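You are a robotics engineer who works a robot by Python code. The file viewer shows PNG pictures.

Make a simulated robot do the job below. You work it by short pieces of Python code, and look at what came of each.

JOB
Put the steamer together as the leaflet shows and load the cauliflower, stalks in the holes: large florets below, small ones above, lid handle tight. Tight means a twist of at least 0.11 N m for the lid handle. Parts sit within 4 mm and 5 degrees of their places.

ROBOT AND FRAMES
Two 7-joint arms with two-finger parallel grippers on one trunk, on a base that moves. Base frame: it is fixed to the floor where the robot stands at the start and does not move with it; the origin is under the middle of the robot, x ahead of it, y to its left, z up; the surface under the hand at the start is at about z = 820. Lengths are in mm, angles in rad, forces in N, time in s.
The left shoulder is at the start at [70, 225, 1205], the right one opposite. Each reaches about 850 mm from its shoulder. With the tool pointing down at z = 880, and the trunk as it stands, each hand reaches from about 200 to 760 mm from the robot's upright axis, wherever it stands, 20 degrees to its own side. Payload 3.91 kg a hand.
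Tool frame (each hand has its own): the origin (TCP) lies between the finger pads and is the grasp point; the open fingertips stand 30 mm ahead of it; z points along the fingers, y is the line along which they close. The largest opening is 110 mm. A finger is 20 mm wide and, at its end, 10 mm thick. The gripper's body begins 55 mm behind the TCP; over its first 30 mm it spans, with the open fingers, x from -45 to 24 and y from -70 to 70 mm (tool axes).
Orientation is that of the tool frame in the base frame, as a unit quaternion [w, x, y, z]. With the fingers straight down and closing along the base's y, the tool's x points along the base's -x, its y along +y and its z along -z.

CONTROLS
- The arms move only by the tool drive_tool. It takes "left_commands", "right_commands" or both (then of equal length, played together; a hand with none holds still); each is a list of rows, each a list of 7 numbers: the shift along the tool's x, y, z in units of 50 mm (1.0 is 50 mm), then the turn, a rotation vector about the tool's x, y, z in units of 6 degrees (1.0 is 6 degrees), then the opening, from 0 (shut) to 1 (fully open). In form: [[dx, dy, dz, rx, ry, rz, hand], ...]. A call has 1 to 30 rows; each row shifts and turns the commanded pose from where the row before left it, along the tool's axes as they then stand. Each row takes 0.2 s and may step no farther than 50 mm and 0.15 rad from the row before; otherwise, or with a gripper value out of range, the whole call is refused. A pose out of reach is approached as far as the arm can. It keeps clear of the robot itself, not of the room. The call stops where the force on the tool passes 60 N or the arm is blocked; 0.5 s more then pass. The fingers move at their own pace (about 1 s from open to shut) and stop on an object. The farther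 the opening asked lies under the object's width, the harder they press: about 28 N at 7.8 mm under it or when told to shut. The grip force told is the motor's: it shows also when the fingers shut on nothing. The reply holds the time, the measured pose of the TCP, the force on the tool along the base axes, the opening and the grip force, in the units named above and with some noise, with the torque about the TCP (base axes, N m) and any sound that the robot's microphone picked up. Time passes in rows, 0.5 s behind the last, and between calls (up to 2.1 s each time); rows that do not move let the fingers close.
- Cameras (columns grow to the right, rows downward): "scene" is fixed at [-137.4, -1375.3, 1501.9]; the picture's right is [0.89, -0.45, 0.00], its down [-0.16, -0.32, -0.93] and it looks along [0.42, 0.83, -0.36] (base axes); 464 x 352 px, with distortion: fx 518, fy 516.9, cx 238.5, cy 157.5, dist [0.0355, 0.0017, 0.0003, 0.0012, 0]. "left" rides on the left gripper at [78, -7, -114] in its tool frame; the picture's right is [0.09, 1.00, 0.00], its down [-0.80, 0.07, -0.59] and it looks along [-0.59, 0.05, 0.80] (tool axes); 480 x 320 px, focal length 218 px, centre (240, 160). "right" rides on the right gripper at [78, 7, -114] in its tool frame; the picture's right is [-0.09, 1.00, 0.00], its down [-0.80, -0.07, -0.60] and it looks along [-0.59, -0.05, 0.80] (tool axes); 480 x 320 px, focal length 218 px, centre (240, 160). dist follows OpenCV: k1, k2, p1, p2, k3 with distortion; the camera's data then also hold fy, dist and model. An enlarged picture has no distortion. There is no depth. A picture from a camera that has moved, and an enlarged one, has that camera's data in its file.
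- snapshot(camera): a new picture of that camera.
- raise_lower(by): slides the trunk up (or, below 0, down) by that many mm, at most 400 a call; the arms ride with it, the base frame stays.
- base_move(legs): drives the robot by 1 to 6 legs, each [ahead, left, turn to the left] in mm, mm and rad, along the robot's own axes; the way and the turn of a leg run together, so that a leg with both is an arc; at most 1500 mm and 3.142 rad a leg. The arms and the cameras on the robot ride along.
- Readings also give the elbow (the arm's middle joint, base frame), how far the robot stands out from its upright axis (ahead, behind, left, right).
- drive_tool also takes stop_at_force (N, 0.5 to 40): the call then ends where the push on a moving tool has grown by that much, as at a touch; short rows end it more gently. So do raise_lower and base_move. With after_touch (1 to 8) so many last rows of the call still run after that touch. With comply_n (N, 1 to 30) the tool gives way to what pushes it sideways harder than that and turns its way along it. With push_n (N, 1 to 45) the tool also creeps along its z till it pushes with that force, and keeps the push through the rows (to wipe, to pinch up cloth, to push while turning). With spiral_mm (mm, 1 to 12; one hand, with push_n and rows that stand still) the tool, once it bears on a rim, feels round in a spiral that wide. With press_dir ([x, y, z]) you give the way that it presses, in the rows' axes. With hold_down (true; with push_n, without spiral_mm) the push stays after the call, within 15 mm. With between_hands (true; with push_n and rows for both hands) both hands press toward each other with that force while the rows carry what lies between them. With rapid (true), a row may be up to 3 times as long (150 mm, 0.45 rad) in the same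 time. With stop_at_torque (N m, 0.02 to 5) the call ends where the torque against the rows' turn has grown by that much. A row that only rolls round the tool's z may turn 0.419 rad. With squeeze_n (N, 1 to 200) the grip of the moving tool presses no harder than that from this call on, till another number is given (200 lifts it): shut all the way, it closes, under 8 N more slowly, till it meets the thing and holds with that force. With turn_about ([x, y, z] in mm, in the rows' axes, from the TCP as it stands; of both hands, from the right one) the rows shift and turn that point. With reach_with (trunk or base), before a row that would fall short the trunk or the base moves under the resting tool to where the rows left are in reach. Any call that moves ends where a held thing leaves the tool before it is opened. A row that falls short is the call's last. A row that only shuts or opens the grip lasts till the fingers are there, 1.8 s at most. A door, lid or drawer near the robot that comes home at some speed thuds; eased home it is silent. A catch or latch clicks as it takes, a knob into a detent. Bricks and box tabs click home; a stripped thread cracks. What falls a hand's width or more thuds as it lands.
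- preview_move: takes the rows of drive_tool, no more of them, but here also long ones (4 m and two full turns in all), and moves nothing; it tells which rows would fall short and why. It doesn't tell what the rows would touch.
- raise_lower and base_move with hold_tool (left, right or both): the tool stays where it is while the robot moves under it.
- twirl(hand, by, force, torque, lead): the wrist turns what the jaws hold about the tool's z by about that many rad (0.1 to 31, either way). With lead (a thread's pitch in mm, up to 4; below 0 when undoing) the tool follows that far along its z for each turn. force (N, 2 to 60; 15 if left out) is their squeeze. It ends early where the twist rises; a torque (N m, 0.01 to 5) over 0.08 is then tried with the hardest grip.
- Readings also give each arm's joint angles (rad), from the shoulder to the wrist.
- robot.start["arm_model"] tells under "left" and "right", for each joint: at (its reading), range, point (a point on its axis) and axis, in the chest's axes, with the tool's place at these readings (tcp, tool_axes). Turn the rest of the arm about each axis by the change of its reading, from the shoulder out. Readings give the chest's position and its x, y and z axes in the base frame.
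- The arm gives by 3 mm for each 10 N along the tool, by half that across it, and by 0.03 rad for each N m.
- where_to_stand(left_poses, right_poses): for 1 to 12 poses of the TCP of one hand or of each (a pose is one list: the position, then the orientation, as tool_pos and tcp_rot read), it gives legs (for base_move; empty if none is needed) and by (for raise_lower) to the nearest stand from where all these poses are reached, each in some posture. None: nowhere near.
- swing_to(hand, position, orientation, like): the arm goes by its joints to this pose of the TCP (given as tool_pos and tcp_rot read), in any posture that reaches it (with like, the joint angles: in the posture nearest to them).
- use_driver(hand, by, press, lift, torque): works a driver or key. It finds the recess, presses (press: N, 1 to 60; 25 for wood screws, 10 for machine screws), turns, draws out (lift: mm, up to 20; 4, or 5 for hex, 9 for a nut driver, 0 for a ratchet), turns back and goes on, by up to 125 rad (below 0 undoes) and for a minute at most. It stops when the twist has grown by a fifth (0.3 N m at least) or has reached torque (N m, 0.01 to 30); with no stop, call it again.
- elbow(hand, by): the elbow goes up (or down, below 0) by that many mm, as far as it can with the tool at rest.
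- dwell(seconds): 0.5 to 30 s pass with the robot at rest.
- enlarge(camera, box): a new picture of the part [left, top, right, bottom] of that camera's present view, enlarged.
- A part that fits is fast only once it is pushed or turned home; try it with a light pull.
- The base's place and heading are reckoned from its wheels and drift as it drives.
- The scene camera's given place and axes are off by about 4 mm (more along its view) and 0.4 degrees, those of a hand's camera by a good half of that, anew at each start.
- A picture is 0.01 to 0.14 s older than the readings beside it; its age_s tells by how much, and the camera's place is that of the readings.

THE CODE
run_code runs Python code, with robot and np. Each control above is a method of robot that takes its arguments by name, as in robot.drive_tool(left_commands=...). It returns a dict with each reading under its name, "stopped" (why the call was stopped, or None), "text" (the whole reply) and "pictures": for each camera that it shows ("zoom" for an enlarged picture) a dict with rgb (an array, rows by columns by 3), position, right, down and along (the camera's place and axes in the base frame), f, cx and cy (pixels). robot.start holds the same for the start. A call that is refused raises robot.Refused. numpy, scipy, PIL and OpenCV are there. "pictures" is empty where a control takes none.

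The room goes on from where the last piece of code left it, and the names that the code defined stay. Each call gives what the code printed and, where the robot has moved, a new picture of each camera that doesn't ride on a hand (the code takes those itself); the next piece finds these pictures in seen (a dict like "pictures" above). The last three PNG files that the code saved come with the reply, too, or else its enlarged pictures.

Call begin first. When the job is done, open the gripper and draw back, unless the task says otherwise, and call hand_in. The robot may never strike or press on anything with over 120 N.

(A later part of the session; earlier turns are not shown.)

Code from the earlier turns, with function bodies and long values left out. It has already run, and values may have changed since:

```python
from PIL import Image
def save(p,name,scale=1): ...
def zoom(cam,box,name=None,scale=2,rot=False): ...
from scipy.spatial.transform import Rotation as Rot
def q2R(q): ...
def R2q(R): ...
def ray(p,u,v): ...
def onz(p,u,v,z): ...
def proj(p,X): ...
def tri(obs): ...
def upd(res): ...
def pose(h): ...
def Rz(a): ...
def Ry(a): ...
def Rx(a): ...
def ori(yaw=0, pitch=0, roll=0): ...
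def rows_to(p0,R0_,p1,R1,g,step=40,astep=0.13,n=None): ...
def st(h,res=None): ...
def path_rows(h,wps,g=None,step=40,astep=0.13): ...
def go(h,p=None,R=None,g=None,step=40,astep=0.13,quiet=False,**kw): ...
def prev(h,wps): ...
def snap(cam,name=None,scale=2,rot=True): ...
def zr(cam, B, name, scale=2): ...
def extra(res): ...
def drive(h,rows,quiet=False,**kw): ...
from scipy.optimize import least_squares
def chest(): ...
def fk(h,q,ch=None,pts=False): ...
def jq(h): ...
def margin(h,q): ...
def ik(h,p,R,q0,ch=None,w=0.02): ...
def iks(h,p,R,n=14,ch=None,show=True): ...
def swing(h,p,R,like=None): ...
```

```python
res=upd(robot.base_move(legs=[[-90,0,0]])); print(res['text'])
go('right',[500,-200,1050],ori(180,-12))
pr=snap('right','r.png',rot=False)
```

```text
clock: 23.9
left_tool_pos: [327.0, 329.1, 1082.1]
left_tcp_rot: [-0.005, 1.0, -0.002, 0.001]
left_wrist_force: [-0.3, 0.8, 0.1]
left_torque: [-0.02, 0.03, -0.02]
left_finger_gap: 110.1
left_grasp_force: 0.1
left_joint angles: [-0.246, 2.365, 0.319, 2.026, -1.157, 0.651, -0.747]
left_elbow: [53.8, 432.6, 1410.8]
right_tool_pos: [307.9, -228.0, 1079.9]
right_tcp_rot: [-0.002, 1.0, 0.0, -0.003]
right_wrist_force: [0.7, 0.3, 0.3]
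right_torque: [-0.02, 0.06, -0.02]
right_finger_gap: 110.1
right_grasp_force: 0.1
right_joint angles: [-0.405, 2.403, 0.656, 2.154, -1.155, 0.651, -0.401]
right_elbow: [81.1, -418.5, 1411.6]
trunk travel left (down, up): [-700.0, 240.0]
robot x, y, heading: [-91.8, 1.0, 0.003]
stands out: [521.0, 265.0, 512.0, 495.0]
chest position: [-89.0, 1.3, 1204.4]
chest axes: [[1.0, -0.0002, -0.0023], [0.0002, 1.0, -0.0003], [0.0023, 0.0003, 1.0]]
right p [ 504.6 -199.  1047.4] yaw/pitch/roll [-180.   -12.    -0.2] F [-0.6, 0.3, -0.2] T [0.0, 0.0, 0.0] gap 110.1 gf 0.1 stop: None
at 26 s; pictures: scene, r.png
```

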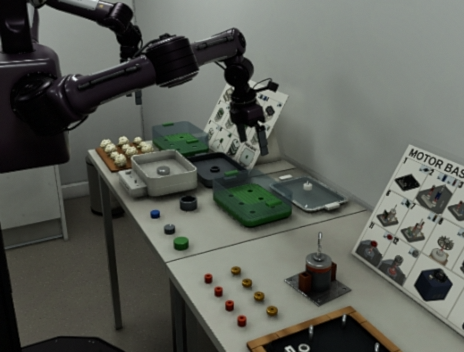

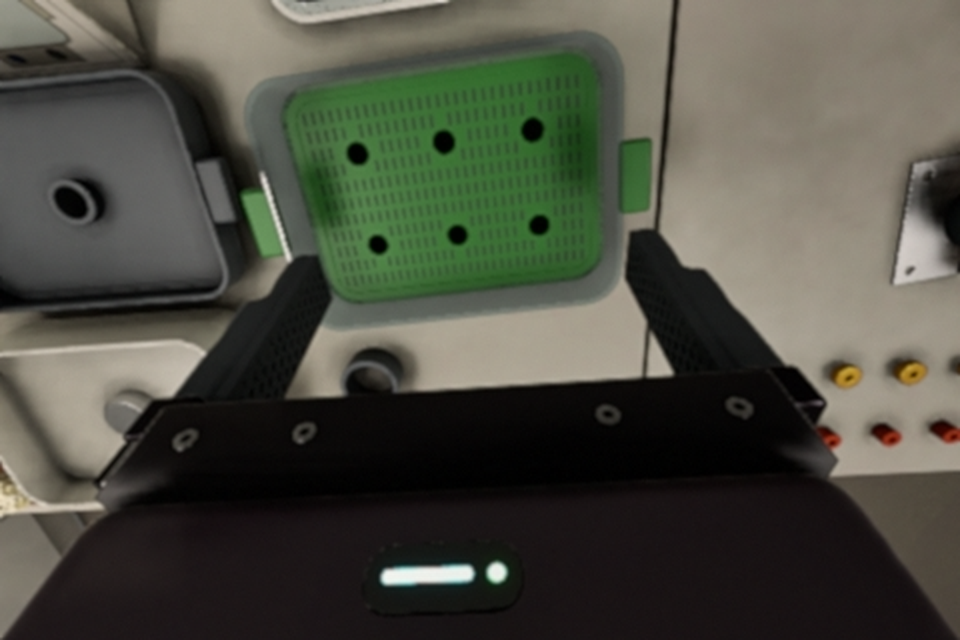

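```python
from scipy import ndimage as ndi
CAL={'left':(np.zeros(3),np.eye(3)),'right':(np.zeros(3),np.eye(3))}  # corrections in camera axes
def fix(p,h):
    q=dict(p); 
    if h=='scene': return q
    C=np.array([p['right'],p['down'],p['along']]).T
    U,_,Vt=np.linalg.svd(C); C=U@Vt
    t,dR=CAL[h]; q['raw']=(np.array(p['position'],float),C); q['position']=np.array(p['position'])+C@t; C2=C@dR
    q['right'],q['down'],q['along']=C2[:,0],C2[:,1],C2[:,2]; q['hand']=h
    return q
def snap(cam,name=None,scale=2,rot=False):
    res=robot.snapshot(camera=cam); p=fix(res['pictures'][cam],cam)
    if name:
        im=Image.fromarray(p['rgb'])
        if rot and cam!='scene': im=im.rotate(180)
        im.resize((int(im.width*scale),int(im.height*scale)),Image.LANCZOS).save(name)
    return p
def zoom(cam,box,name=None,scale=2,rot=False):
    z=fix(robot.enlarge(camera=cam,box=[int(round(b)) for b in box])['pictures']['zoom'],cam)
    if name:
        im=Image.fromarray(z['rgb'])
        if rot: im=im.rotate(180)
        im=im.resize((int(im.width*scale),int(im.height*scale)),Image.LANCZOS); im.save(name)
    return z
def zpts(cam,X,pad=10,name=None,scale=2,p=None):
    p=p or snap(cam); uv=proj(p,np.atleast_2d(X)); H,W=p['rgb'].shape[:2]
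    lo=uv.min(0)-pad; hi=uv.max(0)+pad; c=(lo+hi)/2; w=max(hi[0]-lo[0],(hi[1]-lo[1])*W/H,W/6.5); w=min(w,W); hh=w*H/W
    x0=np.clip(c[0]-w/2,0,W-w); y0=np.clip(c[1]-hh/2,0,H-hh)
    return zoom(cam,[x0,y0,x0+w,y0+hh],name,scale)
def camR(h):
    return np.array([78,-7 if h=='left' else 7,-114.])
def lookpose(X,R,dist,h,below=18):
    # TCP so that X is seen 'below' degrees under the camera's axis, at dist
    a=np.radians(36.4-below); d=R@np.array([-np.sin(a),0,np.cos(a)])
    return np.array(X)-d*dist-R@camR(h)
def dark_blob(p,X,rmm=6.5,srch=8):
    uv=proj(p,X); sc=p['f']/((np.array(X)-p['position'])@p['along']); g=p['rgb'][...,1].astype(float)
    r=rmm*sc; gs=ndi.gaussian_filter(g,r*0.6)
    yy,xx=np.mgrid[:g.shape[0],:g.shape[1]]; xx=xx+0.5; yy=yy+0.5
    m=np.hypot(xx-uv[0],yy-uv[1])<srch*sc
    if not m.any(): return None
    i=np.argmin(np.where(m,gs,1e9)); c=np.array([xx.flat[i],yy.flat[i]])
    for k in range(3):
        d=np.hypot(xx-c[0],yy-c[1]); lo=np.median(g[d<r*0.4]); hi=np.percentile(g[(d>r*1.3)&(d<r*1.8)],60)
        if hi-lo<15: return None
        b=ndi.binary_opening((g<lo+(hi-lo)*0.4)&(d<r*1.6),iterations=max(1,int(r/5)))
        lab,n=ndi.label(b); j=lab[int(c[1]),int(c[0])]
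        if j==0: return None
        b=lab==j; c=np.array([xx[b].mean(),yy[b].mean()])
    return c,np.sqrt(b.sum()/np.pi)/sc
pr=fix(pr,'right') if 'raw' not in pr else pr
H2=np.array([onz(pr,u/2,v/2,842) for u,v in [(357,154),(443,142),(532,130),(378,244),(457,235),(539,225)]]); print(H2)
obsR=[]
def collect(h,Hs,obs,name=None):
    robot.dwell(seconds=0.5)
    z=zpts(h,Hs,12,name); n=0; rr=[]
    for i,X in enumerate(Hs):
        b=dark_blob(z,X)
        if b is not None: obs.append((z,i,b[0])); n+=1; rr.append(b[1])
    print(n,'holes',np.array(rr))
collect('right',H2,obsR,'a.png')
c=H2.mean(0)
for yaw,pit,dist in [(180,-12,260),(135,-12,260),(90,-12,260),(45,-10,260),(10,-5,260),(225,-12,260)]:
    R=ori(yaw,pit); print(yaw,lookpose(c,R,dist,'right')); 
```

```text
[[ 541.84 -109.04  842.  ]
 [ 544.56 -171.55  842.  ]
 [ 547.02 -234.35  842.  ]
 [ 475.64 -112.09  842.  ]
 [ 477.75 -174.32  842.  ]
 [ 480.4  -237.28  842.  ]]
6 holes [8.43 8.49 8.59 8.04 8.09 8.16]
180 [ 487.59 -166.1   972.65]
135 [ 499.46 -151.46  972.65]
90 [ 518.2  -149.49  972.65]
45 [ 529.61 -164.59  973.4 ]
10 [ 519.82 -178.69  974.56]
225 [ 489.56 -184.85  972.65]
at 26 s; pictures: scene, a.png
```

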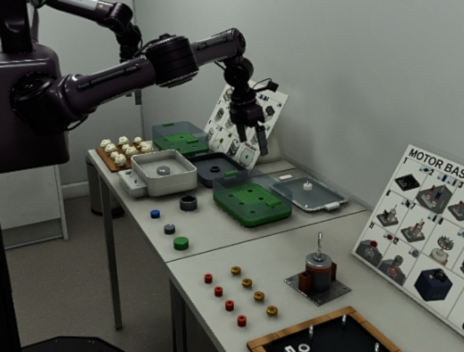

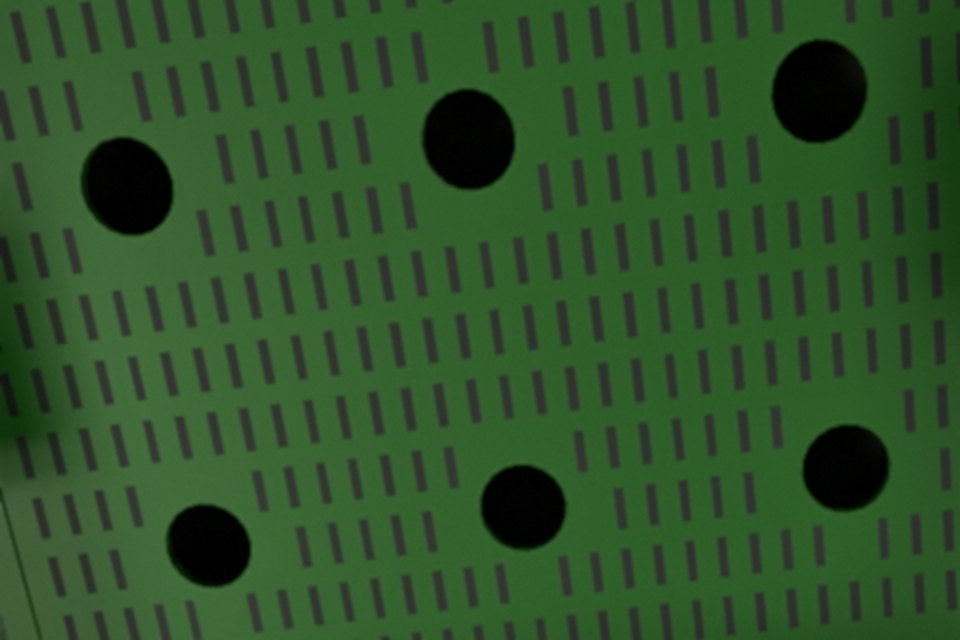

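```python
for yaw,pit,dist in [(180,-12,265),(225,-8,270),(180,0,270),(135,-12,265),(90,-12,265),(90,-20,340),(45,-5,265),(10,0,270),(20,-5,350),(90,5,280)]:
    R=ori(yaw,pit); go('right',lookpose(c,R,dist,'right'),R,quiet=True); collect('right',H2,obsR)
def calib(h,obs,X0):
    def f(x):
        t=x[:3]; dR=Rot.from_rotvec(x[3:6]/200).as_matrix(); X=x[6:].reshape(-1,3); r=[]
        for p,i,uv in obs:
            o,C=p['raw']; d=(C@dR).T@(X[i]-o-C@t)
            r+= [d[0]-d[2]*(uv[0]-p['cx'])/p['f'], d[1]-d[2]*(uv[1]-p['cy'])/p['f']]
        return np.concatenate([np.array(r)/0.5,t/3,x[3:6]/1.2])
    x0=np.concatenate([np.zeros(6),np.array(X0).ravel()]); s=least_squares(f,x0,loss='soft_l1')
    cov=np.linalg.inv(s.jac.T@s.jac)
    print('t',s.x[:3],'rot deg',np.degrees(s.x[3:6]/200),'sd',np.sqrt(np.diag(cov))[:9],'rms',np.sqrt(np.mean(s.fun[:-6]**2))*0.5)
    return s.x[:3],Rot.from_rotvec(s.x[3:6]/200).as_matrix(),s.x[6:].reshape(-1,3),s.fun[:-6].reshape(-1,2)*0.5
t,dR,X,rs=calib('right',obsR,H2); print(X)
k=0
for pid in dict.fromkeys(id(o[0]) for o in obsR):
    idx=[i for i,o in enumerate(obsR) if id(o[0])==pid]; print(rs[idx].mean(0),rs[idx].std(0))
```

```text
>> ['right hand out of reach, approached as far as the arm can: row 1 (row 1: joint 1, 2 at its end (1 is at the shoulder); short by 10.0 mm and 0.0 rad)']
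6 holes [8.51 8.55 8.65 8.06 8.15 8.2 ]
  >> ['right hand out of reach, approached as far as the arm can: row 5 (row 5: joint 1, 2 at its end (1 is at the shoulder); short by 4.0 mm and 0.052 rad)']
6 holes [8.69 8.51 8.36 8.22 8.06 7.87]
  >> ['right hand out of reach, approached as far as the arm can: row 1 (row 1: joint 1, 2 at its end (1 is at the shoulder); short by 7.0 mm and 0.087 rad)']
6 holes [8.8  8.59 8.42 8.24 8.1  7.95]
  >> ['right hand out of reach, approached as far as the arm can: row 2 (row 2: joint 1, 2 at its end (1 is at the shoulder); short by 6.0 mm and 0.122 rad)']
6 holes [8.65 8.54 8.46 8.15 8.08 7.99]
  >> ['right hand out of reach, approached as far as the arm can: row 1 (row 1: joint 1, 2 at its end (1 is at the shoulder); short by 4.0 mm and 0.07 rad)']
6 holes [8.7  8.61 8.54 8.17 8.12 8.05]
  >> ['right hand out of reach, approached as far as the arm can: row 1 (row 1: joint 1, 2 at its end (1 is at the shoulder); short by 4.0 mm and 0.07 rad)']
6 holes [8.71 8.61 8.61 8.19 8.14 8.11]
  >> ['right hand out of reach, approached as far as the arm can: row 1 (row 1: joint 1, 2 at its end (1 is at the shoulder); short by 2.0 mm and 0.07 rad)']
6 holes [8.65 8.63 8.61 8.13 8.12 8.14]
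  >> ['right hand out of reach, approached as far as the arm can: row 2 (row 2: joint 1, 2 at its end (1 is at the shoulder); short by 2.0 mm and 0.07 rad)']
6 holes [8.57 8.61 8.75 8.06 8.14 8.27]
  >> ['right hand out of reach, approached as far as the arm can: row 2 (row 2: joint 1, 2 at its end (1 is at the shoulder); short by 4.0 mm and 0.122 rad)']
6 holes [8.44 8.59 8.8  7.99 8.14 8.31]
  >> ['right hand out of reach, approached as far as the arm can: row 1 (row 1: joint 1, 2 at its end (1 is at the shoulder); short by 2.0 mm and 0.07 rad)']
6 holes [8.36 8.53 8.76 7.91 8.09 8.28]
t [ 6.08 -0.46 -0.34] rot deg [ 0.47 -0.7   0.1 ] sd [1.39 2.05 2.53 1.07 0.97 1.25 1.43 1.63 6.98] rms 0.5047681672108537
[[ 546.83 -114.87  849.1 ]
 [ 548.92 -176.04  846.03]
 [ 551.02 -237.95  844.26]
 [ 481.39 -116.85  847.72]
 [ 483.3  -178.29  846.15]
 [ 485.15 -240.15  844.33]]
[-0.14 -0.35] [0.05 0.1 ]
[-0.08  0.42] [0.02 0.05]
[-0.78  0.06] [0.03 0.04]
[0.28 0.38] [0.27 0.23]
[-0.15 -1.14] [0.18 0.12]
[1.04 0.57] [0.03 0.03]
[ 0.58 -0.38] [0.04 0.04]
[-0.62 -0.06] [0.21 0.14]
[-0.   -0.34] [0.03 0.05]
[-0.18  0.45] [0.13 0.15]
[0.39 0.03] [0.23 0.08]
at 39 s; pictures: scene, 080_zoom.png, 084_zoom.png, 088_zoom.png
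```

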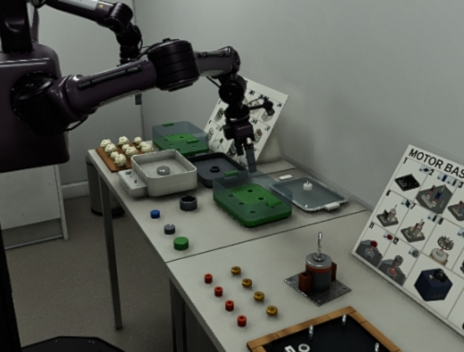

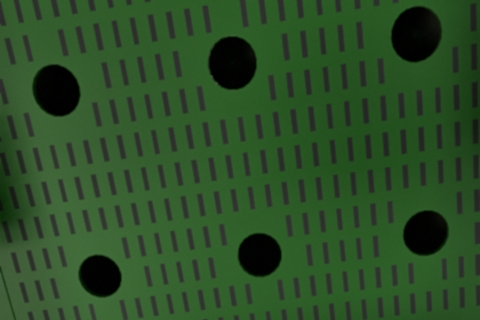

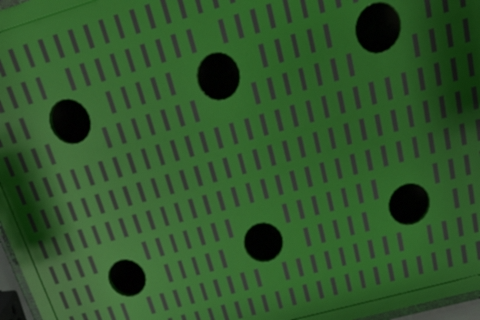

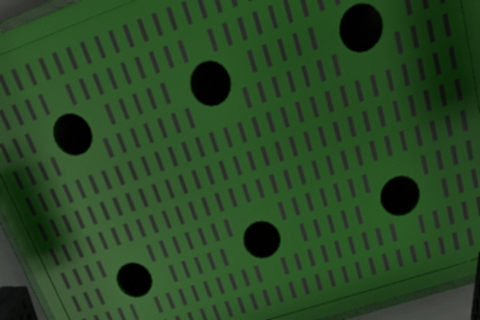

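```python
st('right'); print(jq('right'))
qA=np.array([1.9,0.7,-2.1,1.9,-1.0,0.3,0.0])
for zc in (1205,1305,1405):
    print('trunk',zc)
    for z in (850,950,1050,1150):
        s=''
        for x,y in [(300,-150),(400,-150),(500,-150),(600,-150),(660,-150),(400,100),(500,100),(600,100)]:
            q,e=ik('right',[x,y,z],ori(180),qA,(np.array([0,0,zc]),np.eye(3)))
            s+='  (%d,%d) '%(x,y)+('%.2f j%d'%(margin('right',q).min(),margin('right',q).argmin()+1) if e<0.1 else ' --    ')
        print(z,s)
```

```text
right p [ 488.  -186.5 1000.7] yaw/pitch/roll [168.9 -11.   -2.3] F [0.1, -0.1, -0.1] T [-0.04, 0.0, -0.02] gap 110.1 gf 0.1 stop: None 
[-1.16  2.55  1.13  1.54 -1.26  0.19 -0.43]
trunk 1205
850   (300,-150) 0.21 j4  (400,-150) 0.38 j5  (500,-150) 0.39 j5  (600,-150) 0.36 j5  (660,-150) 0.09 j3  (400,100) 0.23 j2  (500,100) 0.13 j2  (600,100)  --    
950   (300,-150) 0.06 j4  (400,-150) 0.35 j5  (500,-150) 0.35 j5  (600,-150) 0.31 j5  (660,-150) 0.16 j3  (400,100) 0.25 j2  (500,100) 0.15 j2  (600,100)  --    
1050   (300,-150) 0.04 j4  (400,-150) 0.32 j5  (500,-150) 0.30 j3  (600,-150) 0.23 j3  (660,-150)  --      (400,100) 0.27 j2  (500,100) 0.13 j2  (600,100)  --    
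1150   (300,-150) 0.17 j4  (400,-150) 0.24 j5  (500,-150) 0.23 j3  (600,-150) 0.07 j3  (660,-150)  --      (400,100) 0.27 j2  (500,100) 0.07 j2  (600,100)  --    
trunk 1305
850   (300,-150) 0.41 j5  (400,-150) 0.44 j5  (500,-150) 0.44 j5  (600,-150) 0.40 j5  (660,-150)  --      (400,100) 0.22 j2  (500,100) 0.04 j2  (600,100)  --    
950   (300,-150) 0.21 j4  (400,-150) 0.38 j5  (500,-150) 0.39 j5  (600,-150) 0.36 j5  (660,-150) 0.09 j3  (400,100) 0.23 j2  (500,100) 0.13 j2  (600,100)  --    
1050   (300,-150) 0.06 j4  (400,-150) 0.35 j5  (500,-150) 0.35 j5  (600,-150) 0.31 j5  (660,-150) 0.16 j3  (400,100) 0.25 j2  (500,100) 0.15 j2  (600,100)  --    
1150   (300,-150) 0.04 j4  (400,-150) 0.32 j5  (500,-150) 0.30 j3  (600,-150) 0.23 j3  (660,-150)  --      (400,100) 0.27 j2  (500,100) 0.13 j2  (600,100)  --    
trunk 1405
850   (300,-150) 0.55 j5  (400,-150) 0.53 j5  (500,-150) 0.52 j5  (600,-150)  --      (660,-150)  --      (400,100) 0.18 j2  (500,100)  --      (600,100)  --    
950   (300,-150) 0.41 j5  (400,-150) 0.44 j5  (500,-150) 0.44 j5  (600,-150) 0.40 j5  (660,-150)  --      (400,100) 0.22 j2  (500,100) 0.04 j2  (600,100)  --    
1050   (300,-150) 0.21 j4  (400,-150) 0.38 j5  (500,-150) 0.39 j5  (600,-150) 0.36 j5  (660,-150) 0.09 j3  (400,100) 0.23 j2  (500,100) 0.13 j2  (600,100)  --    
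1150   (300,-150) 0.06 j4  (400,-150) 0.35 j5  (500,-150) 0.35 j5  (600,-150) 0.31 j5  (660,-150) 0.16 j3  (400,100) 0.25 j2  (500,100) 0.15 j2  (600,100)  --
at 39 s; pictures: none, as the robot has not moved
```

```python
go('right',[440,-220,1060],ori(170))
q,e=ik('right',[400,-250,1060],ori(180),qA); print(q,e)
swing('right',[400,-250,1060],ori(180),q)
q,e=ik('left',[380,350,1080],ori(180),qA); print(q,e)
swing('left',[380,350,1080],ori(180),q)
```

```text
right p [ 442.1 -218.8 1059.9] yaw/pitch/roll [169.9   0.3  -0.3] F [0.5, 0.1, 0.6] T [0.04, 0.0, -0.01] gap 110.1 gf 0.2 stop: None 
[ 2.4   0.68 -2.35  1.76 -1.27  0.56 -0.65] 0.0011459221168399329
[]
right p [ 401.3 -251.2 1060.4] yaw/pitch/roll [-180.     0.1    0.1] F [0.7, 0.5, 0.7] T [0.03, -0.03, -0.04] gap 110.1 gf 0.1 stop: None 
[ 2.38  0.71 -2.3   1.77 -1.32  0.54 -0.67]
[ 2.54  0.89 -2.48  1.73 -1.42  0.53 -0.96] 0.003941636115260924
[]
left p [ 379.9  350.1 1080.3] yaw/pitch/roll [-179.9    0.2   -0. ] F [1.1, 1.3, 0.2] T [0.0, -0.02, -0.01] gap 110.1 gf 0.1 stop: None 
[ 2.58  0.87 -2.52  1.74 -1.4   0.55 -0.95]
at 53 s; pictures: scene
```

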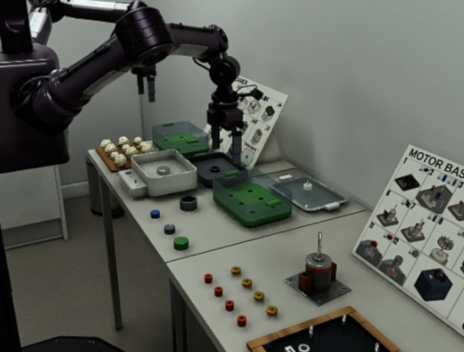

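```python
class Short(Exception): pass
def go(h,p=None,R=None,g=None,step=40,astep=0.13,quiet=False,check=True,**kw):
    res=drive(h,path_rows(h,[(p,R)],g,step,astep),quiet,**kw)
    if check and not kw.get('stop_at_force') and (res['stopped'] or any('out of reach' in x for x in extra(res))):
        st(h); print(jq(h)); raise Short()
    return res
obsR=[]
for yaw,pit,dist in [(180,0,270),(225,0,270),(180,-15,300),(135,0,265),(90,0,265),(90,-20,340),(45,0,265),(10,0,270),(20,-10,350),(90,12,290)]:
    R=ori(yaw,pit); go('right',lookpose(c,R,dist,'right'),R,quiet=True); collect('right',H2,obsR,'a.png')
t,dR,X,rs=calib('right',obsR,H2); print(X)
for pid in dict.fromkeys(id(o[0]) for o in obsR):
    idx=[i for i,o in enumerate(obsR) if id(o[0])==pid]; print(rs[idx].mean(0),rs[idx].std(0))
```

```text
6 holes [8.49 8.61 8.7  7.78 7.87 7.96]
6 holes [8.78 8.29 7.91 8.11 7.76 7.39]
6 holes [8.57 8.66 8.71 8.17 8.23 8.31]
6 holes [7.81 8.37 8.91 7.39 7.88 8.46]
6 holes [7.43 8.03 8.76 7.44 8.11 8.89]
6 holes [7.89 8.15 8.4  7.94 8.18 8.46]
6 holes [7.3  7.63 8.01 7.83 8.25 8.7 ]
6 holes [7.64 7.62 7.66 8.31 8.31 8.33]
  >> ['right hand out of reach, approached as far as the arm can: row 2 (row 2: joint 3, 5 at its end (1 is at the shoulder); short by 3.0 mm and 0.017 rad)']
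right p [ 518.  -175.1 1058.7] yaw/pitch/roll [19.8 -9.  -0.1] F [0.1, -0.2, -0.3] T [-0.03, 0.01, 0.02] gap 110.1 gf 0.0 stop: None 
[ 2.06  0.01 -2.54  0.82 -1.46  1.04  1.75]
Traceback (most recent call last):
  File "code19", line 10, in <module>
    R=ori(yaw,pit); go('right',lookpose(c,R,dist,'right'),R,quiet=True); collect('right',H2,obsR,'a.png')
                    ~~^^^^^^^^^^^^^^^^^^^^^^^^^^^^^^^^^^^^^^^^^^^^^^^^^
  File "code19", line 6, in go
    st(h); print(jq(h)); raise Short()
                         ^^^^^^^^^^^^^
Short
at 73 s; pictures: scene, a.png
```

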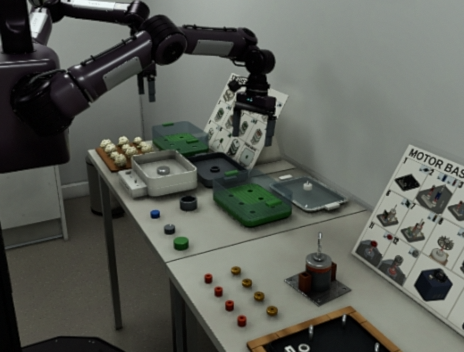

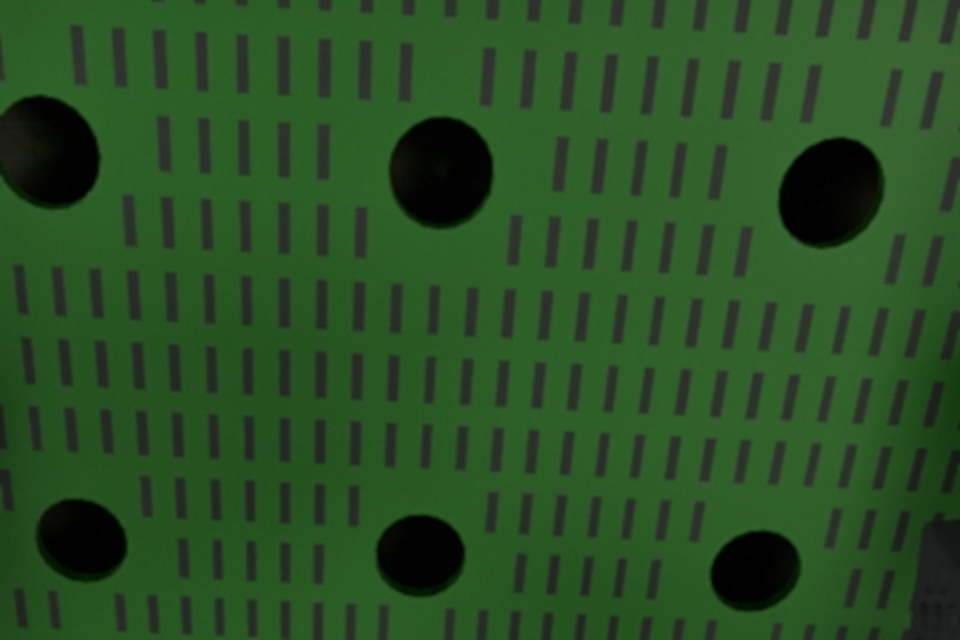

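```python
def zpts(cam,X,pad=10,name='tmp.jpg',scale=2,p=None):
    p=p or snap(cam); uv=proj(p,np.atleast_2d(X)); H,W=p['rgb'].shape[:2]
    lo=uv.min(0)-pad; hi=uv.max(0)+pad; c=(lo+hi)/2; w=max(hi[0]-lo[0],(hi[1]-lo[1])*W/H,W/6.5); w=min(w,W); hh=w*H/W
    x0=np.clip(c[0]-w/2,0,W-w); y0=np.clip(c[1]-hh/2,0,H-hh)
    return zoom(cam,[x0,y0,x0+w,y0+hh],name,scale)
def collect(h,Hs,obs,name=None):
    upd(robot.dwell(seconds=0.5))
    z=zpts(h,Hs,22,name); n=0; rr=[]
    for i,X in enumerate(Hs):
        b=dark_blob(z,X)
        if b is not None and min(b[0][0],b[0][1],480-b[0][0],320-b[0][1])>30: obs.append((z,i,b[0])); n+=1; rr.append(b[1])
    print(n,'holes',np.array(rr))
collect('right',H2,obsR,'a.png')
for yaw,pit,dist in [(90,12,290),(160,-10,255)]:
    R=ori(yaw,pit); go('right',lookpose(c,R,dist,'right'),R,quiet=True); collect('right',H2,obsR,'a.png')
obsR=[o for o in obsR if min(o[2][0],o[2][1],480-o[2][0],320-o[2][1])>29]
t,dR,X,rs=calib('right',obsR,H2); print(X)
for pid in dict.fromkeys(id(o[0]) for o in obsR):
    idx=[i for i,o in enumerate(obsR) if id(o[0])==pid]; print(len(idx),rs[idx].mean(0),rs[idx].std(0))
```

```text
6 holes [7.81 7.87 7.95 8.22 8.28 8.39]
6 holes [6.87 7.6  8.39 6.91 7.62 8.45]
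6 holes [8.26 8.51 8.87 7.76 8.05 8.3 ]
t [ 1.64 -2.8  -0.29] rot deg [0.01 0.15 0.1 ] sd [0.77 1.24 2.32 0.58 0.64 1.16 0.52 0.61 0.85] rms 0.5180494742120622
[[ 545.6  -113.59  843.68]
 [ 548.24 -175.82  843.86]
 [ 550.74 -237.84  844.11]
 [ 479.69 -116.38  843.81]
 [ 482.21 -178.48  843.92]
 [ 484.87 -240.52  844.45]]
6 [-0.34  0.25] [0.2  0.11]
5 [ 0.65 -0.23] [0.08 0.04]
6 [0.17 0.22] [0.16 0.21]
4 [-0.09  0.  ] [0.08 0.05]
4 [1.23 1.13] [0.03 0.15]
6 [ 0.24 -0.36] [0.11 0.26]
5 [ 0.64 -1.14] [0.13 0.06]
5 [-0.36  0.29] [0.17 0.08]
6 [-0.15  0.24] [0.11 0.15]
6 [-0.29 -0.16] [0.08 0.16]
6 [-0.62 -0.18] [0.03 0.06]
at 80 s; pictures: scene, a.png
```

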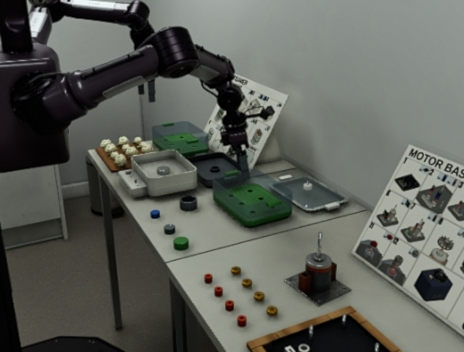

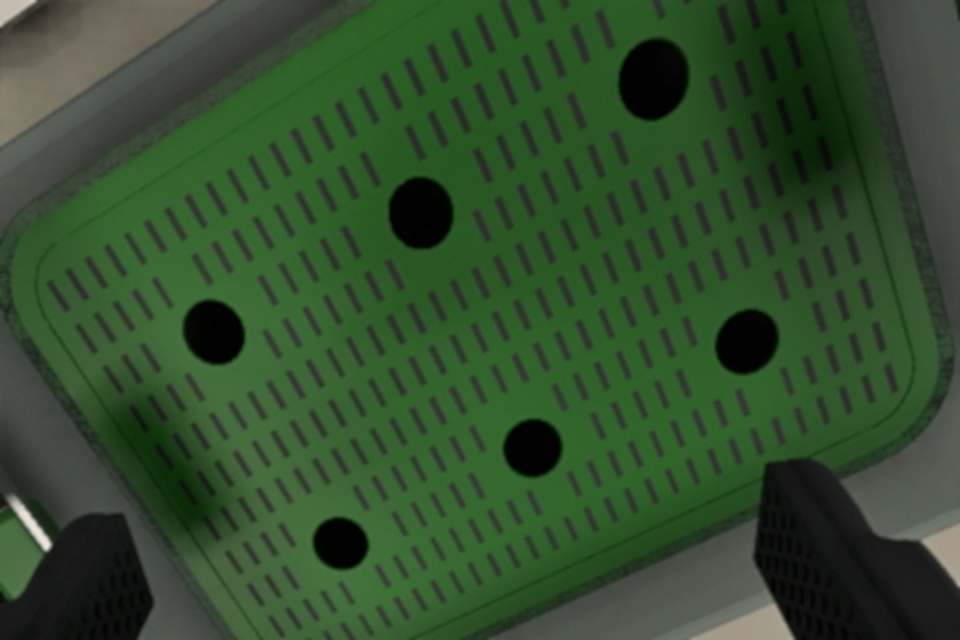

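```python
CAL['right']=(t,dR); H2=X.copy()
go('right',[400,-230,1030],ori(180))
go('left',[480,400,1000],ori(180,-5))
pl=snap('left','l.png')
```

```text
right p [ 398.3 -228.4 1029.1] yaw/pitch/roll [-180.     0.2    0.1] F [0.2, -0.1, 0.4] T [0.02, -0.03, -0.01] gap 110.1 gf 0.0 stop: None 
left p [ 479.9  400.1 1003.3] yaw/pitch/roll [-180.    -5.2   -0.1] F [-0.1, 0.2, 0.3] T [0.03, 0.01, -0.01] gap 110.1 gf 0.1 stop: None
at 83 s; pictures: scene, l.png
```

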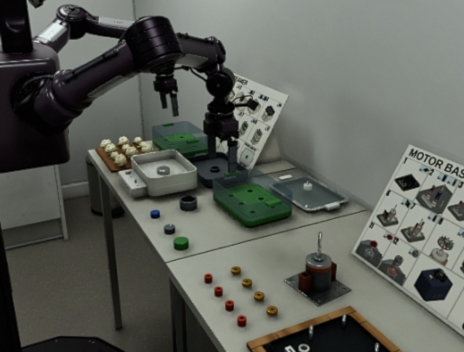

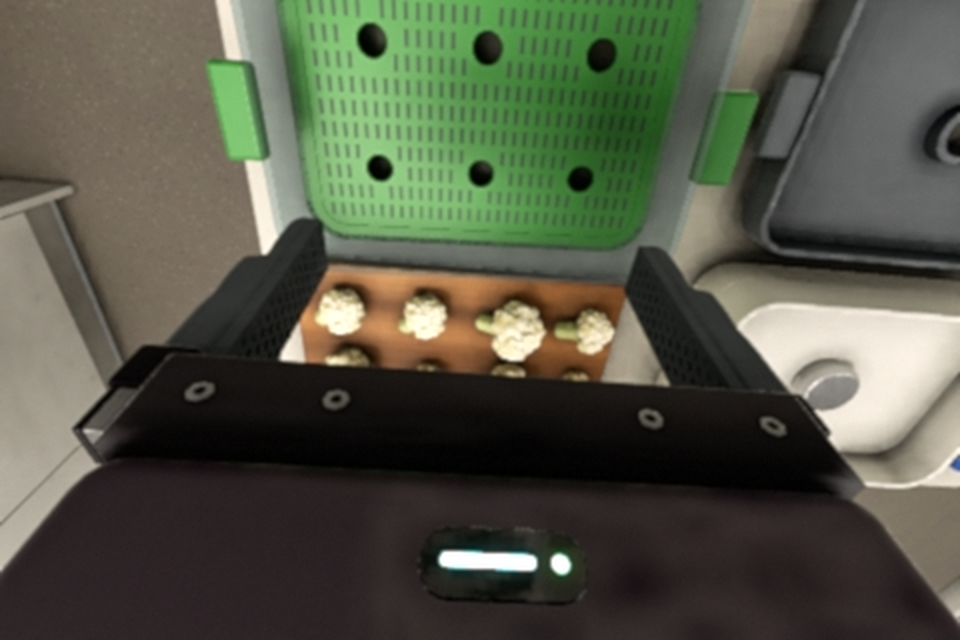

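```python
H1=np.array([onz(pl,u/2,v/2,844) for u,v in [(372,40),(488,47),(602,55),(380,168),(481,173),(580,179)]]); print(H1)
c1=H1.mean(0); obsL=[]
collect('left',H1,obsL,'a.png')
for yaw,pit,dist in [(180,0,270),(150,0,270),(180,-15,300),(225,0,265),(270,0,265),(270,-15,330),(315,0,265),(350,3,270),(330,10,330),(270,12,290),(200,-10,255)]:
    R=ori(yaw,pit); go('left',lookpose(c1,R,dist,'left'),R,quiet=True,check=False); collect('left',H1,obsL,'a.png')
t,dR,X,rs=calib('left',obsL,H1); print(X)
for pid in dict.fromkeys(id(o[0]) for o in obsL):
    idx=[i for i,o in enumerate(obsL) if id(o[0])==pid]; print(len(idx),rs[idx].mean(0),rs[idx].std(0))
```

```text
[[549.1  462.25 844.  ]
 [551.24 400.03 844.  ]
 [552.87 337.74 844.  ]
 [482.79 460.2  844.  ]
 [485.03 398.07 844.  ]
 [486.6  336.18 844.  ]]
6 holes [8.75 8.83 8.76 8.16 8.06 8.09]
6 holes [8.47 8.43 8.33 7.76 7.71 7.67]
6 holes [7.96 8.23 8.55 7.34 7.53 7.91]
6 holes [8.36 8.5  8.52 8.09 7.97 8.02]
6 holes [8.76 8.24 7.73 8.21 7.63 7.24]
6 holes [9.04 8.25 7.42 8.85 7.9  7.37]
6 holes [8.43 8.31 8.11 8.48 7.97 7.83]
5 holes [8.54 8.08 7.44 8.8  8.13]
6 holes [7.74 7.79 7.7  8.67 8.83 8.6 ]
6 holes [7.77 7.47 7.21 8.74 8.27 7.76]
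  >> ['left hand out of reach, approached as far as the arm can: row 9 (row 9: joint 3 at its end (1 is at the shoulder); short by 4.0 mm and 0.052 rad)']
6 holes [8.72 7.63 6.96 8.42 7.63 6.92]
6 holes [8.73 8.59 8.37 8.19 7.91 7.76]
t [-2.42  0.29  2.1 ] rot deg [ 0.16  0.65 -0.55] sd [0.85 0.98 1.4  0.53 0.68 1.04 0.43 0.39 0.82] rms 0.48041790562017783
[[545.89 464.27 841.93]
 [548.75 401.68 841.84]
 [551.6  339.17 841.88]
 [479.42 461.02 842.11]
 [482.14 398.63 842.18]
 [485.12 336.2  842.16]]
6 [-0.08 -0.11] [0.02 0.06]
6 [0.08 0.21] [0.12 0.07]
6 [-0.07  0.89] [0.14 0.13]
6 [ 0.21 -0.02] [0.07 0.1 ]
6 [ 0.66 -0.27] [0.15 0.2 ]
6 [-0.19 -0.11] [0.19 0.11]
6 [-0.22  0.07] [0.08 0.2 ]
5 [0.05 1.33] [0.26 0.12]
6 [-0.51 -0.43] [0.13 0.11]
6 [ 0.18 -0.26] [0.14 0.08]
6 [0.67 0.18] [0.19 0.07]
6 [-0.86 -0.36] [0.35 0.25]
at 110 s; pictures: scene, a.png
```

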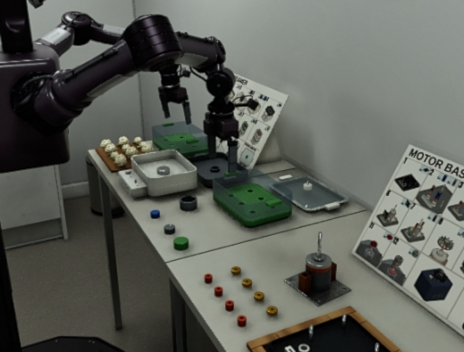

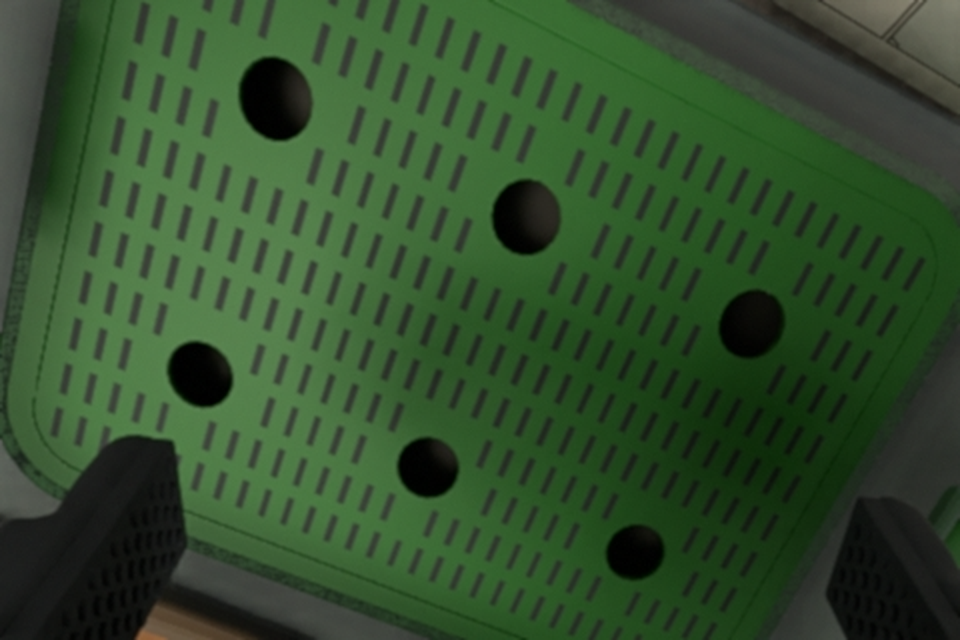

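```python
PAT=np.array([[33,62,0],[33,0,0],[33,-62,0],[-33,62,0],[-33,0,0],[-33,-62,0.]])
def calib2(h,obs,c0):
    def f(x):
        t=x[:3]; dR=Rot.from_rotvec(x[3:6]/200).as_matrix(); X=x[6:9]+PAT@Rz(x[9]).T; r=[]
        for p,i,uv in obs:
            o,C=p['raw']; d=(C@dR).T@(X[i]-o-C@t)
            r+= [d[0]-d[2]*(uv[0]-p['cx'])/p['f'], d[1]-d[2]*(uv[1]-p['cy'])/p['f']]
        return np.concatenate([np.array(r)/0.7,t/2.5,x[3:6]/1.0])
    s=least_squares(f,np.concatenate([np.zeros(6),c0,[2]]),loss='soft_l1')
    print(h,'t',s.x[:3],'rot',np.degrees(s.x[3:6]/200),'basket',s.x[6:],'rms',np.sqrt(np.mean(s.fun[:-6]**2))*0.7)
    return (s.x[:3],Rot.from_rotvec(s.x[3:6]/200).as_matrix()),s.x[6:]
CAL['left'],B1=calib2('left',obsL,c1); CAL['right'],B2=calib2('right',obsR,c)
go('left',[360,330,1020],ori(200))
go('left',[310,130,990],ori(180,-10))
pa=snap('left','a.png')
za=zpts('left',[[245,85,860],[245,170,860]],22,'b.png')
```

```text
left t [-2.04 -0.29  4.22] rot [ 0.17  0.45 -0.25] basket [515.43 400.17 842.24   2.27] rms 0.49266839157265657
right t [ 1.83 -2.84  0.04] rot [0.02 0.13 0.06] basket [ 515.23 -177.14  844.      2.39] rms 0.52269242196846
left p [ 361.7  329.7 1018. ] yaw/pitch/roll [-160.2   -0.2   -0.4] F [-0.1, -0.3, 0.1] T [-0.01, -0.01, 0.01] gap 110.1 gf 0.1 stop: None 
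left p [309.9 130.7 994. ] yaw/pitch/roll [-179.8  -10.     0.1] F [-0.7, 0.0, -0.3] T [0.0, -0.01, 0.0] gap 110.1 gf 0.0 stop: None
at 113 s; pictures: scene, a.png, b.png
```

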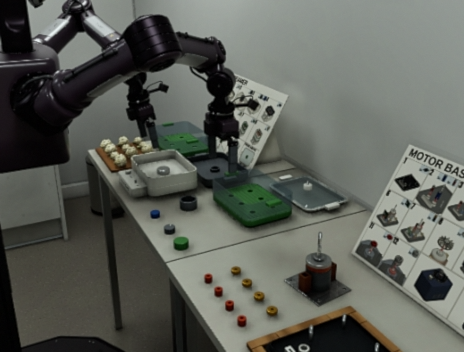

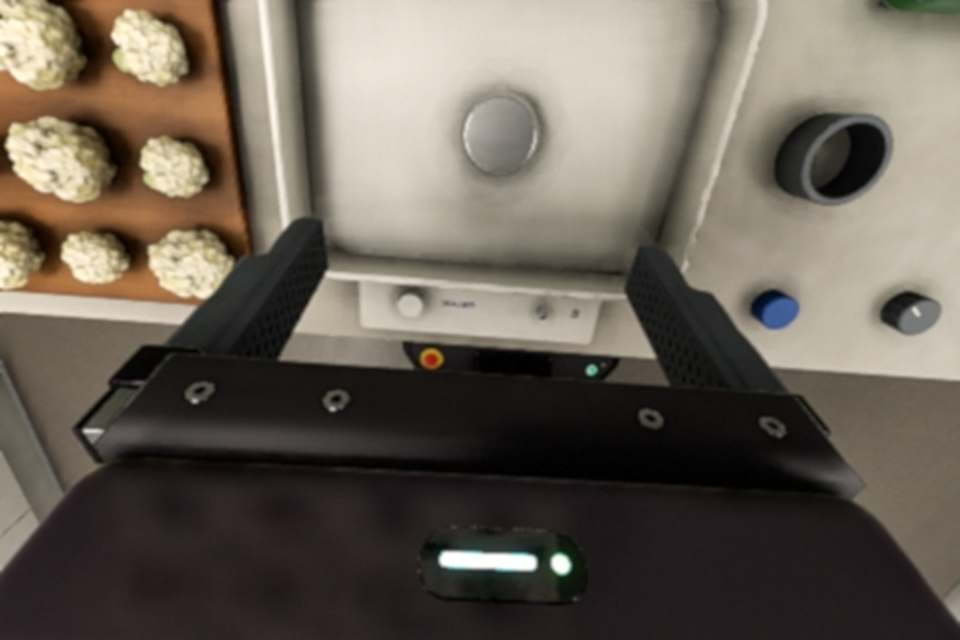

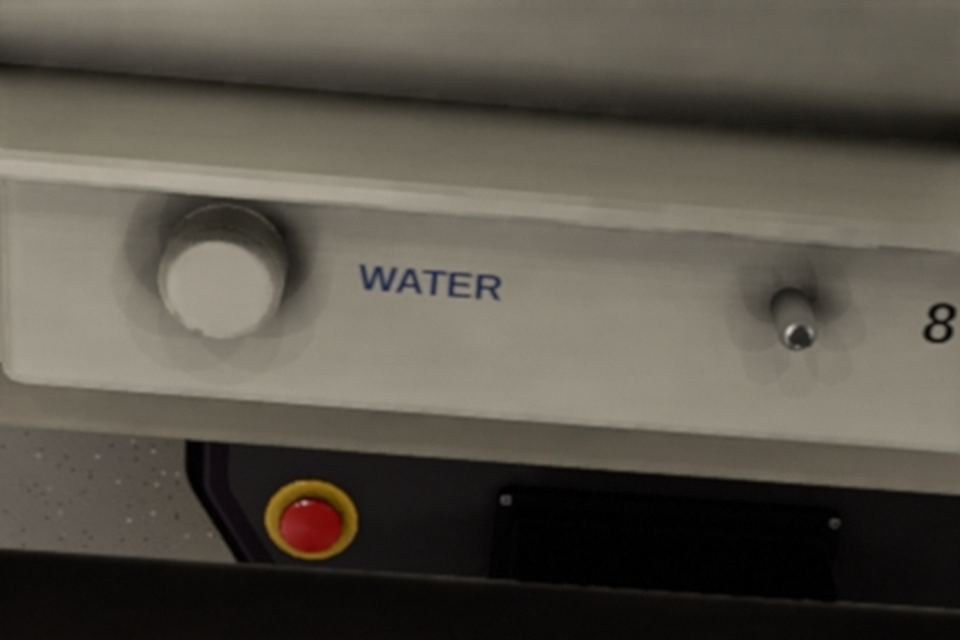

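```python
zb_l=zpts('left',[[348,124,870]],30,'tmp.jpg'); pa_l=pa; za_l=za
go('left',[330,400,1050],ori(200))
go('right',[300,0,1010],ori(90))
go('right',[270,110,980],ori(30,0))
pb=snap('right','a.png',rot=True)
zb=zpts('right',[[245,85,860],[245,170,860]],22,'b.png')
zc=zpts('right',[[243,87,865]],5,'c.png')
```

```text
>> ['left hand out of reach, approached as far as the arm can: row 7 (row 7: joint 3, 5 at its end (1 is at the shoulder); short by 27.0 mm and 0.035 rad)']
left p [ 328.1  373.7 1043.2] yaw/pitch/roll [-161.9   -0.9    0.3] F [0.1, -0.6, 0.3] T [0.01, -0.03, -0.01] gap 110.1 gf 0.0 stop: None 
left p [ 328.1  373.7 1043.2] yaw/pitch/roll [-161.9   -0.9    0.3] F [0.1, -0.6, 0.3] T [0.01, -0.03, -0.01] gap 110.1 gf 0.0 stop: None 
[ 2.66  1.14 -2.55  1.95 -1.47  0.36 -0.63]
Traceback (most recent call last):
  File "code24", line 3, in <module>
    go('left',[330,400,1050],ori(200))
    ~~^^^^^^^^^^^^^^^^^^^^^^^^^^^^^^^^
  File "code19", line 6, in go
    st(h); print(jq(h)); raise Short()
                         ^^^^^^^^^^^^^
Short
at 116 s; pictures: scene, 199_zoom.png
```

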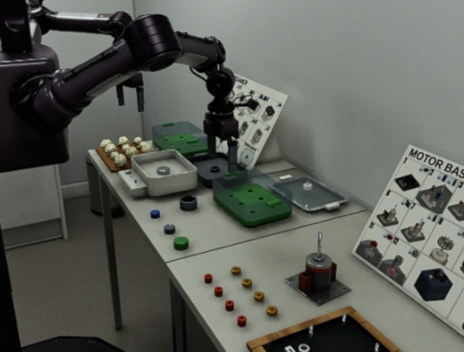

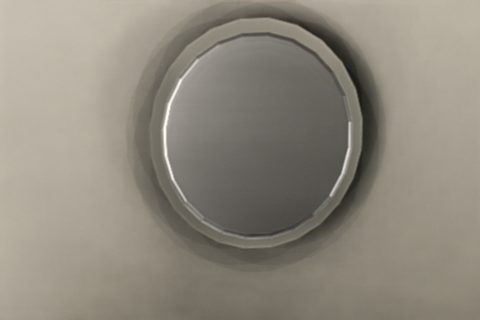

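```python
go('right',[300,0,1010],ori(90))
go('right',[270,110,980],ori(30,0))
pb=snap('right','a.png',rot=True)
zb=zpts('right',[[245,85,860],[245,170,860]],22,'b.png')
zc=zpts('right',[[243,87,865]],5,'c.png')
```

```text
right p [ 300.7   -1.9 1009. ] yaw/pitch/roll [90.1  0.2 -0.2] F [0.0, -0.5, -0.5] T [-0.01, 0.02, 0.01] gap 110.1 gf 0.1 stop: None 
right p [271.  111.6 980.8] yaw/pitch/roll [30.2 -0.2 -0.2] F [-0.2, 0.2, 0.2] T [0.02, 0.01, -0.01] gap 110.1 gf 0.1 stop: None
at 122 s; pictures: scene, a.png, b.png, c.png
```

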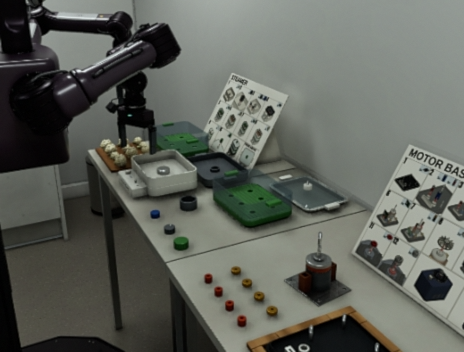

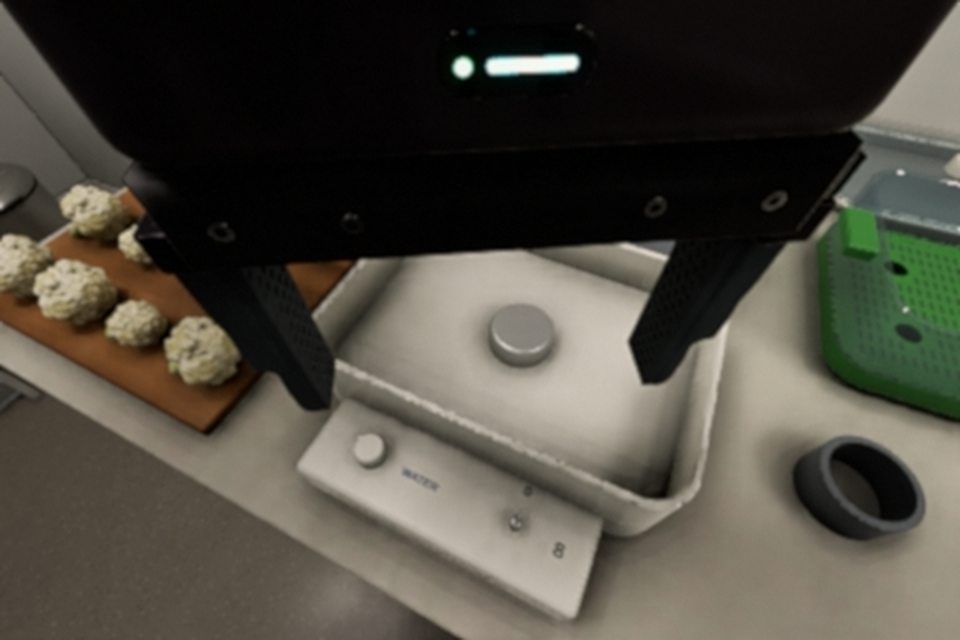

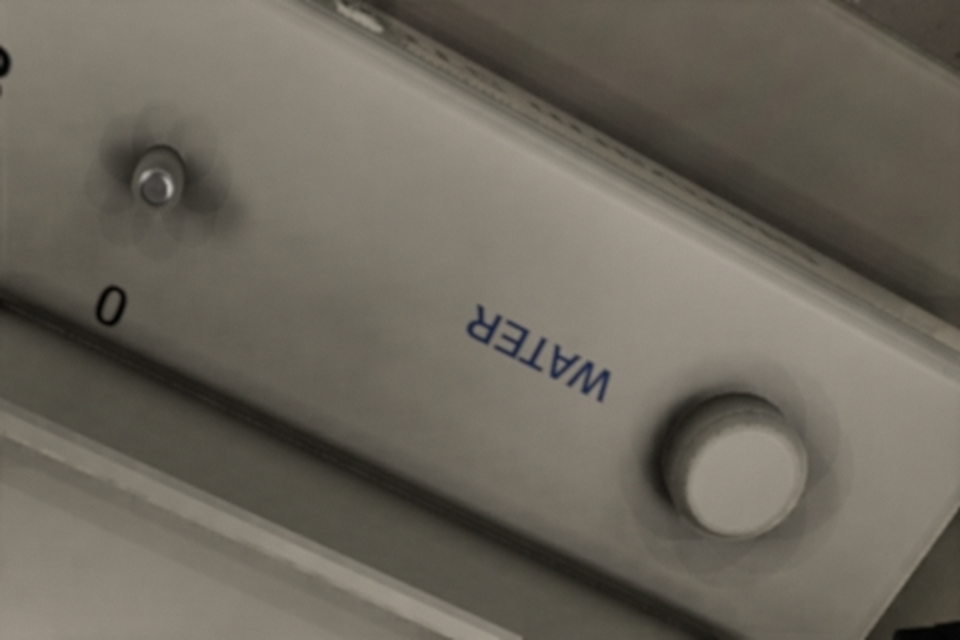

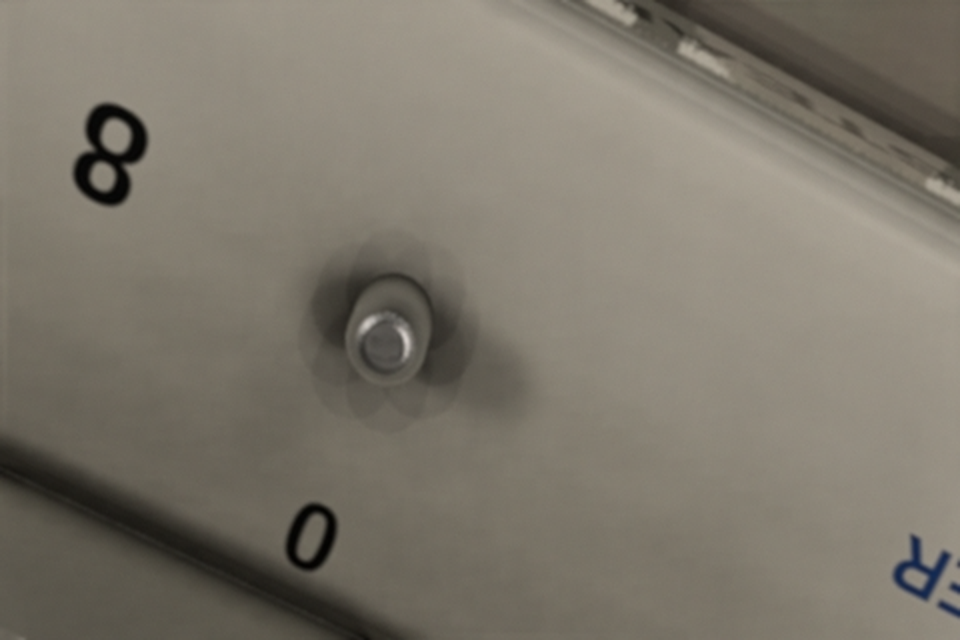

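```python
zb_r=zpts('right',[[348,124,870]],25,'a.png')
go('right',[275,110,960],ori(110,0))
zd=zpts('right',[[245,85,860],[245,170,860]],22,'b.png')
ze=zpts('right',[[348,124,870]],25,'c.png')
print('shaft',tri([(za_l,798/2,337/2),(zb,155/2,187/2),(zc,385/2,344/2)]))
print('neck',tri([(za_l,218/2,288/2),(zb,741/2,480/2)]))
print('8',tri([(za_l,940/2,322/2),(zc,111/2,154/2)]))
```

```text
right p [276.  108.6 959.3] yaw/pitch/roll [109.8   0.5  -0.1] F [0.4, -0.4, 0.1] T [-0.02, -0.02, -0.01] gap 110.1 gf 0.1 stop: None 
shaft (array([247.86,  81.22, 862.58]), [0.12, 0.04, 0.13])
neck (array([248.22, 166.72, 862.57]), [0.52, 0.52])
8 (array([246.9 ,  57.31, 851.21]), [0.26, 0.26])
at 124 s; pictures: scene, a.png, b.png, c.png
```

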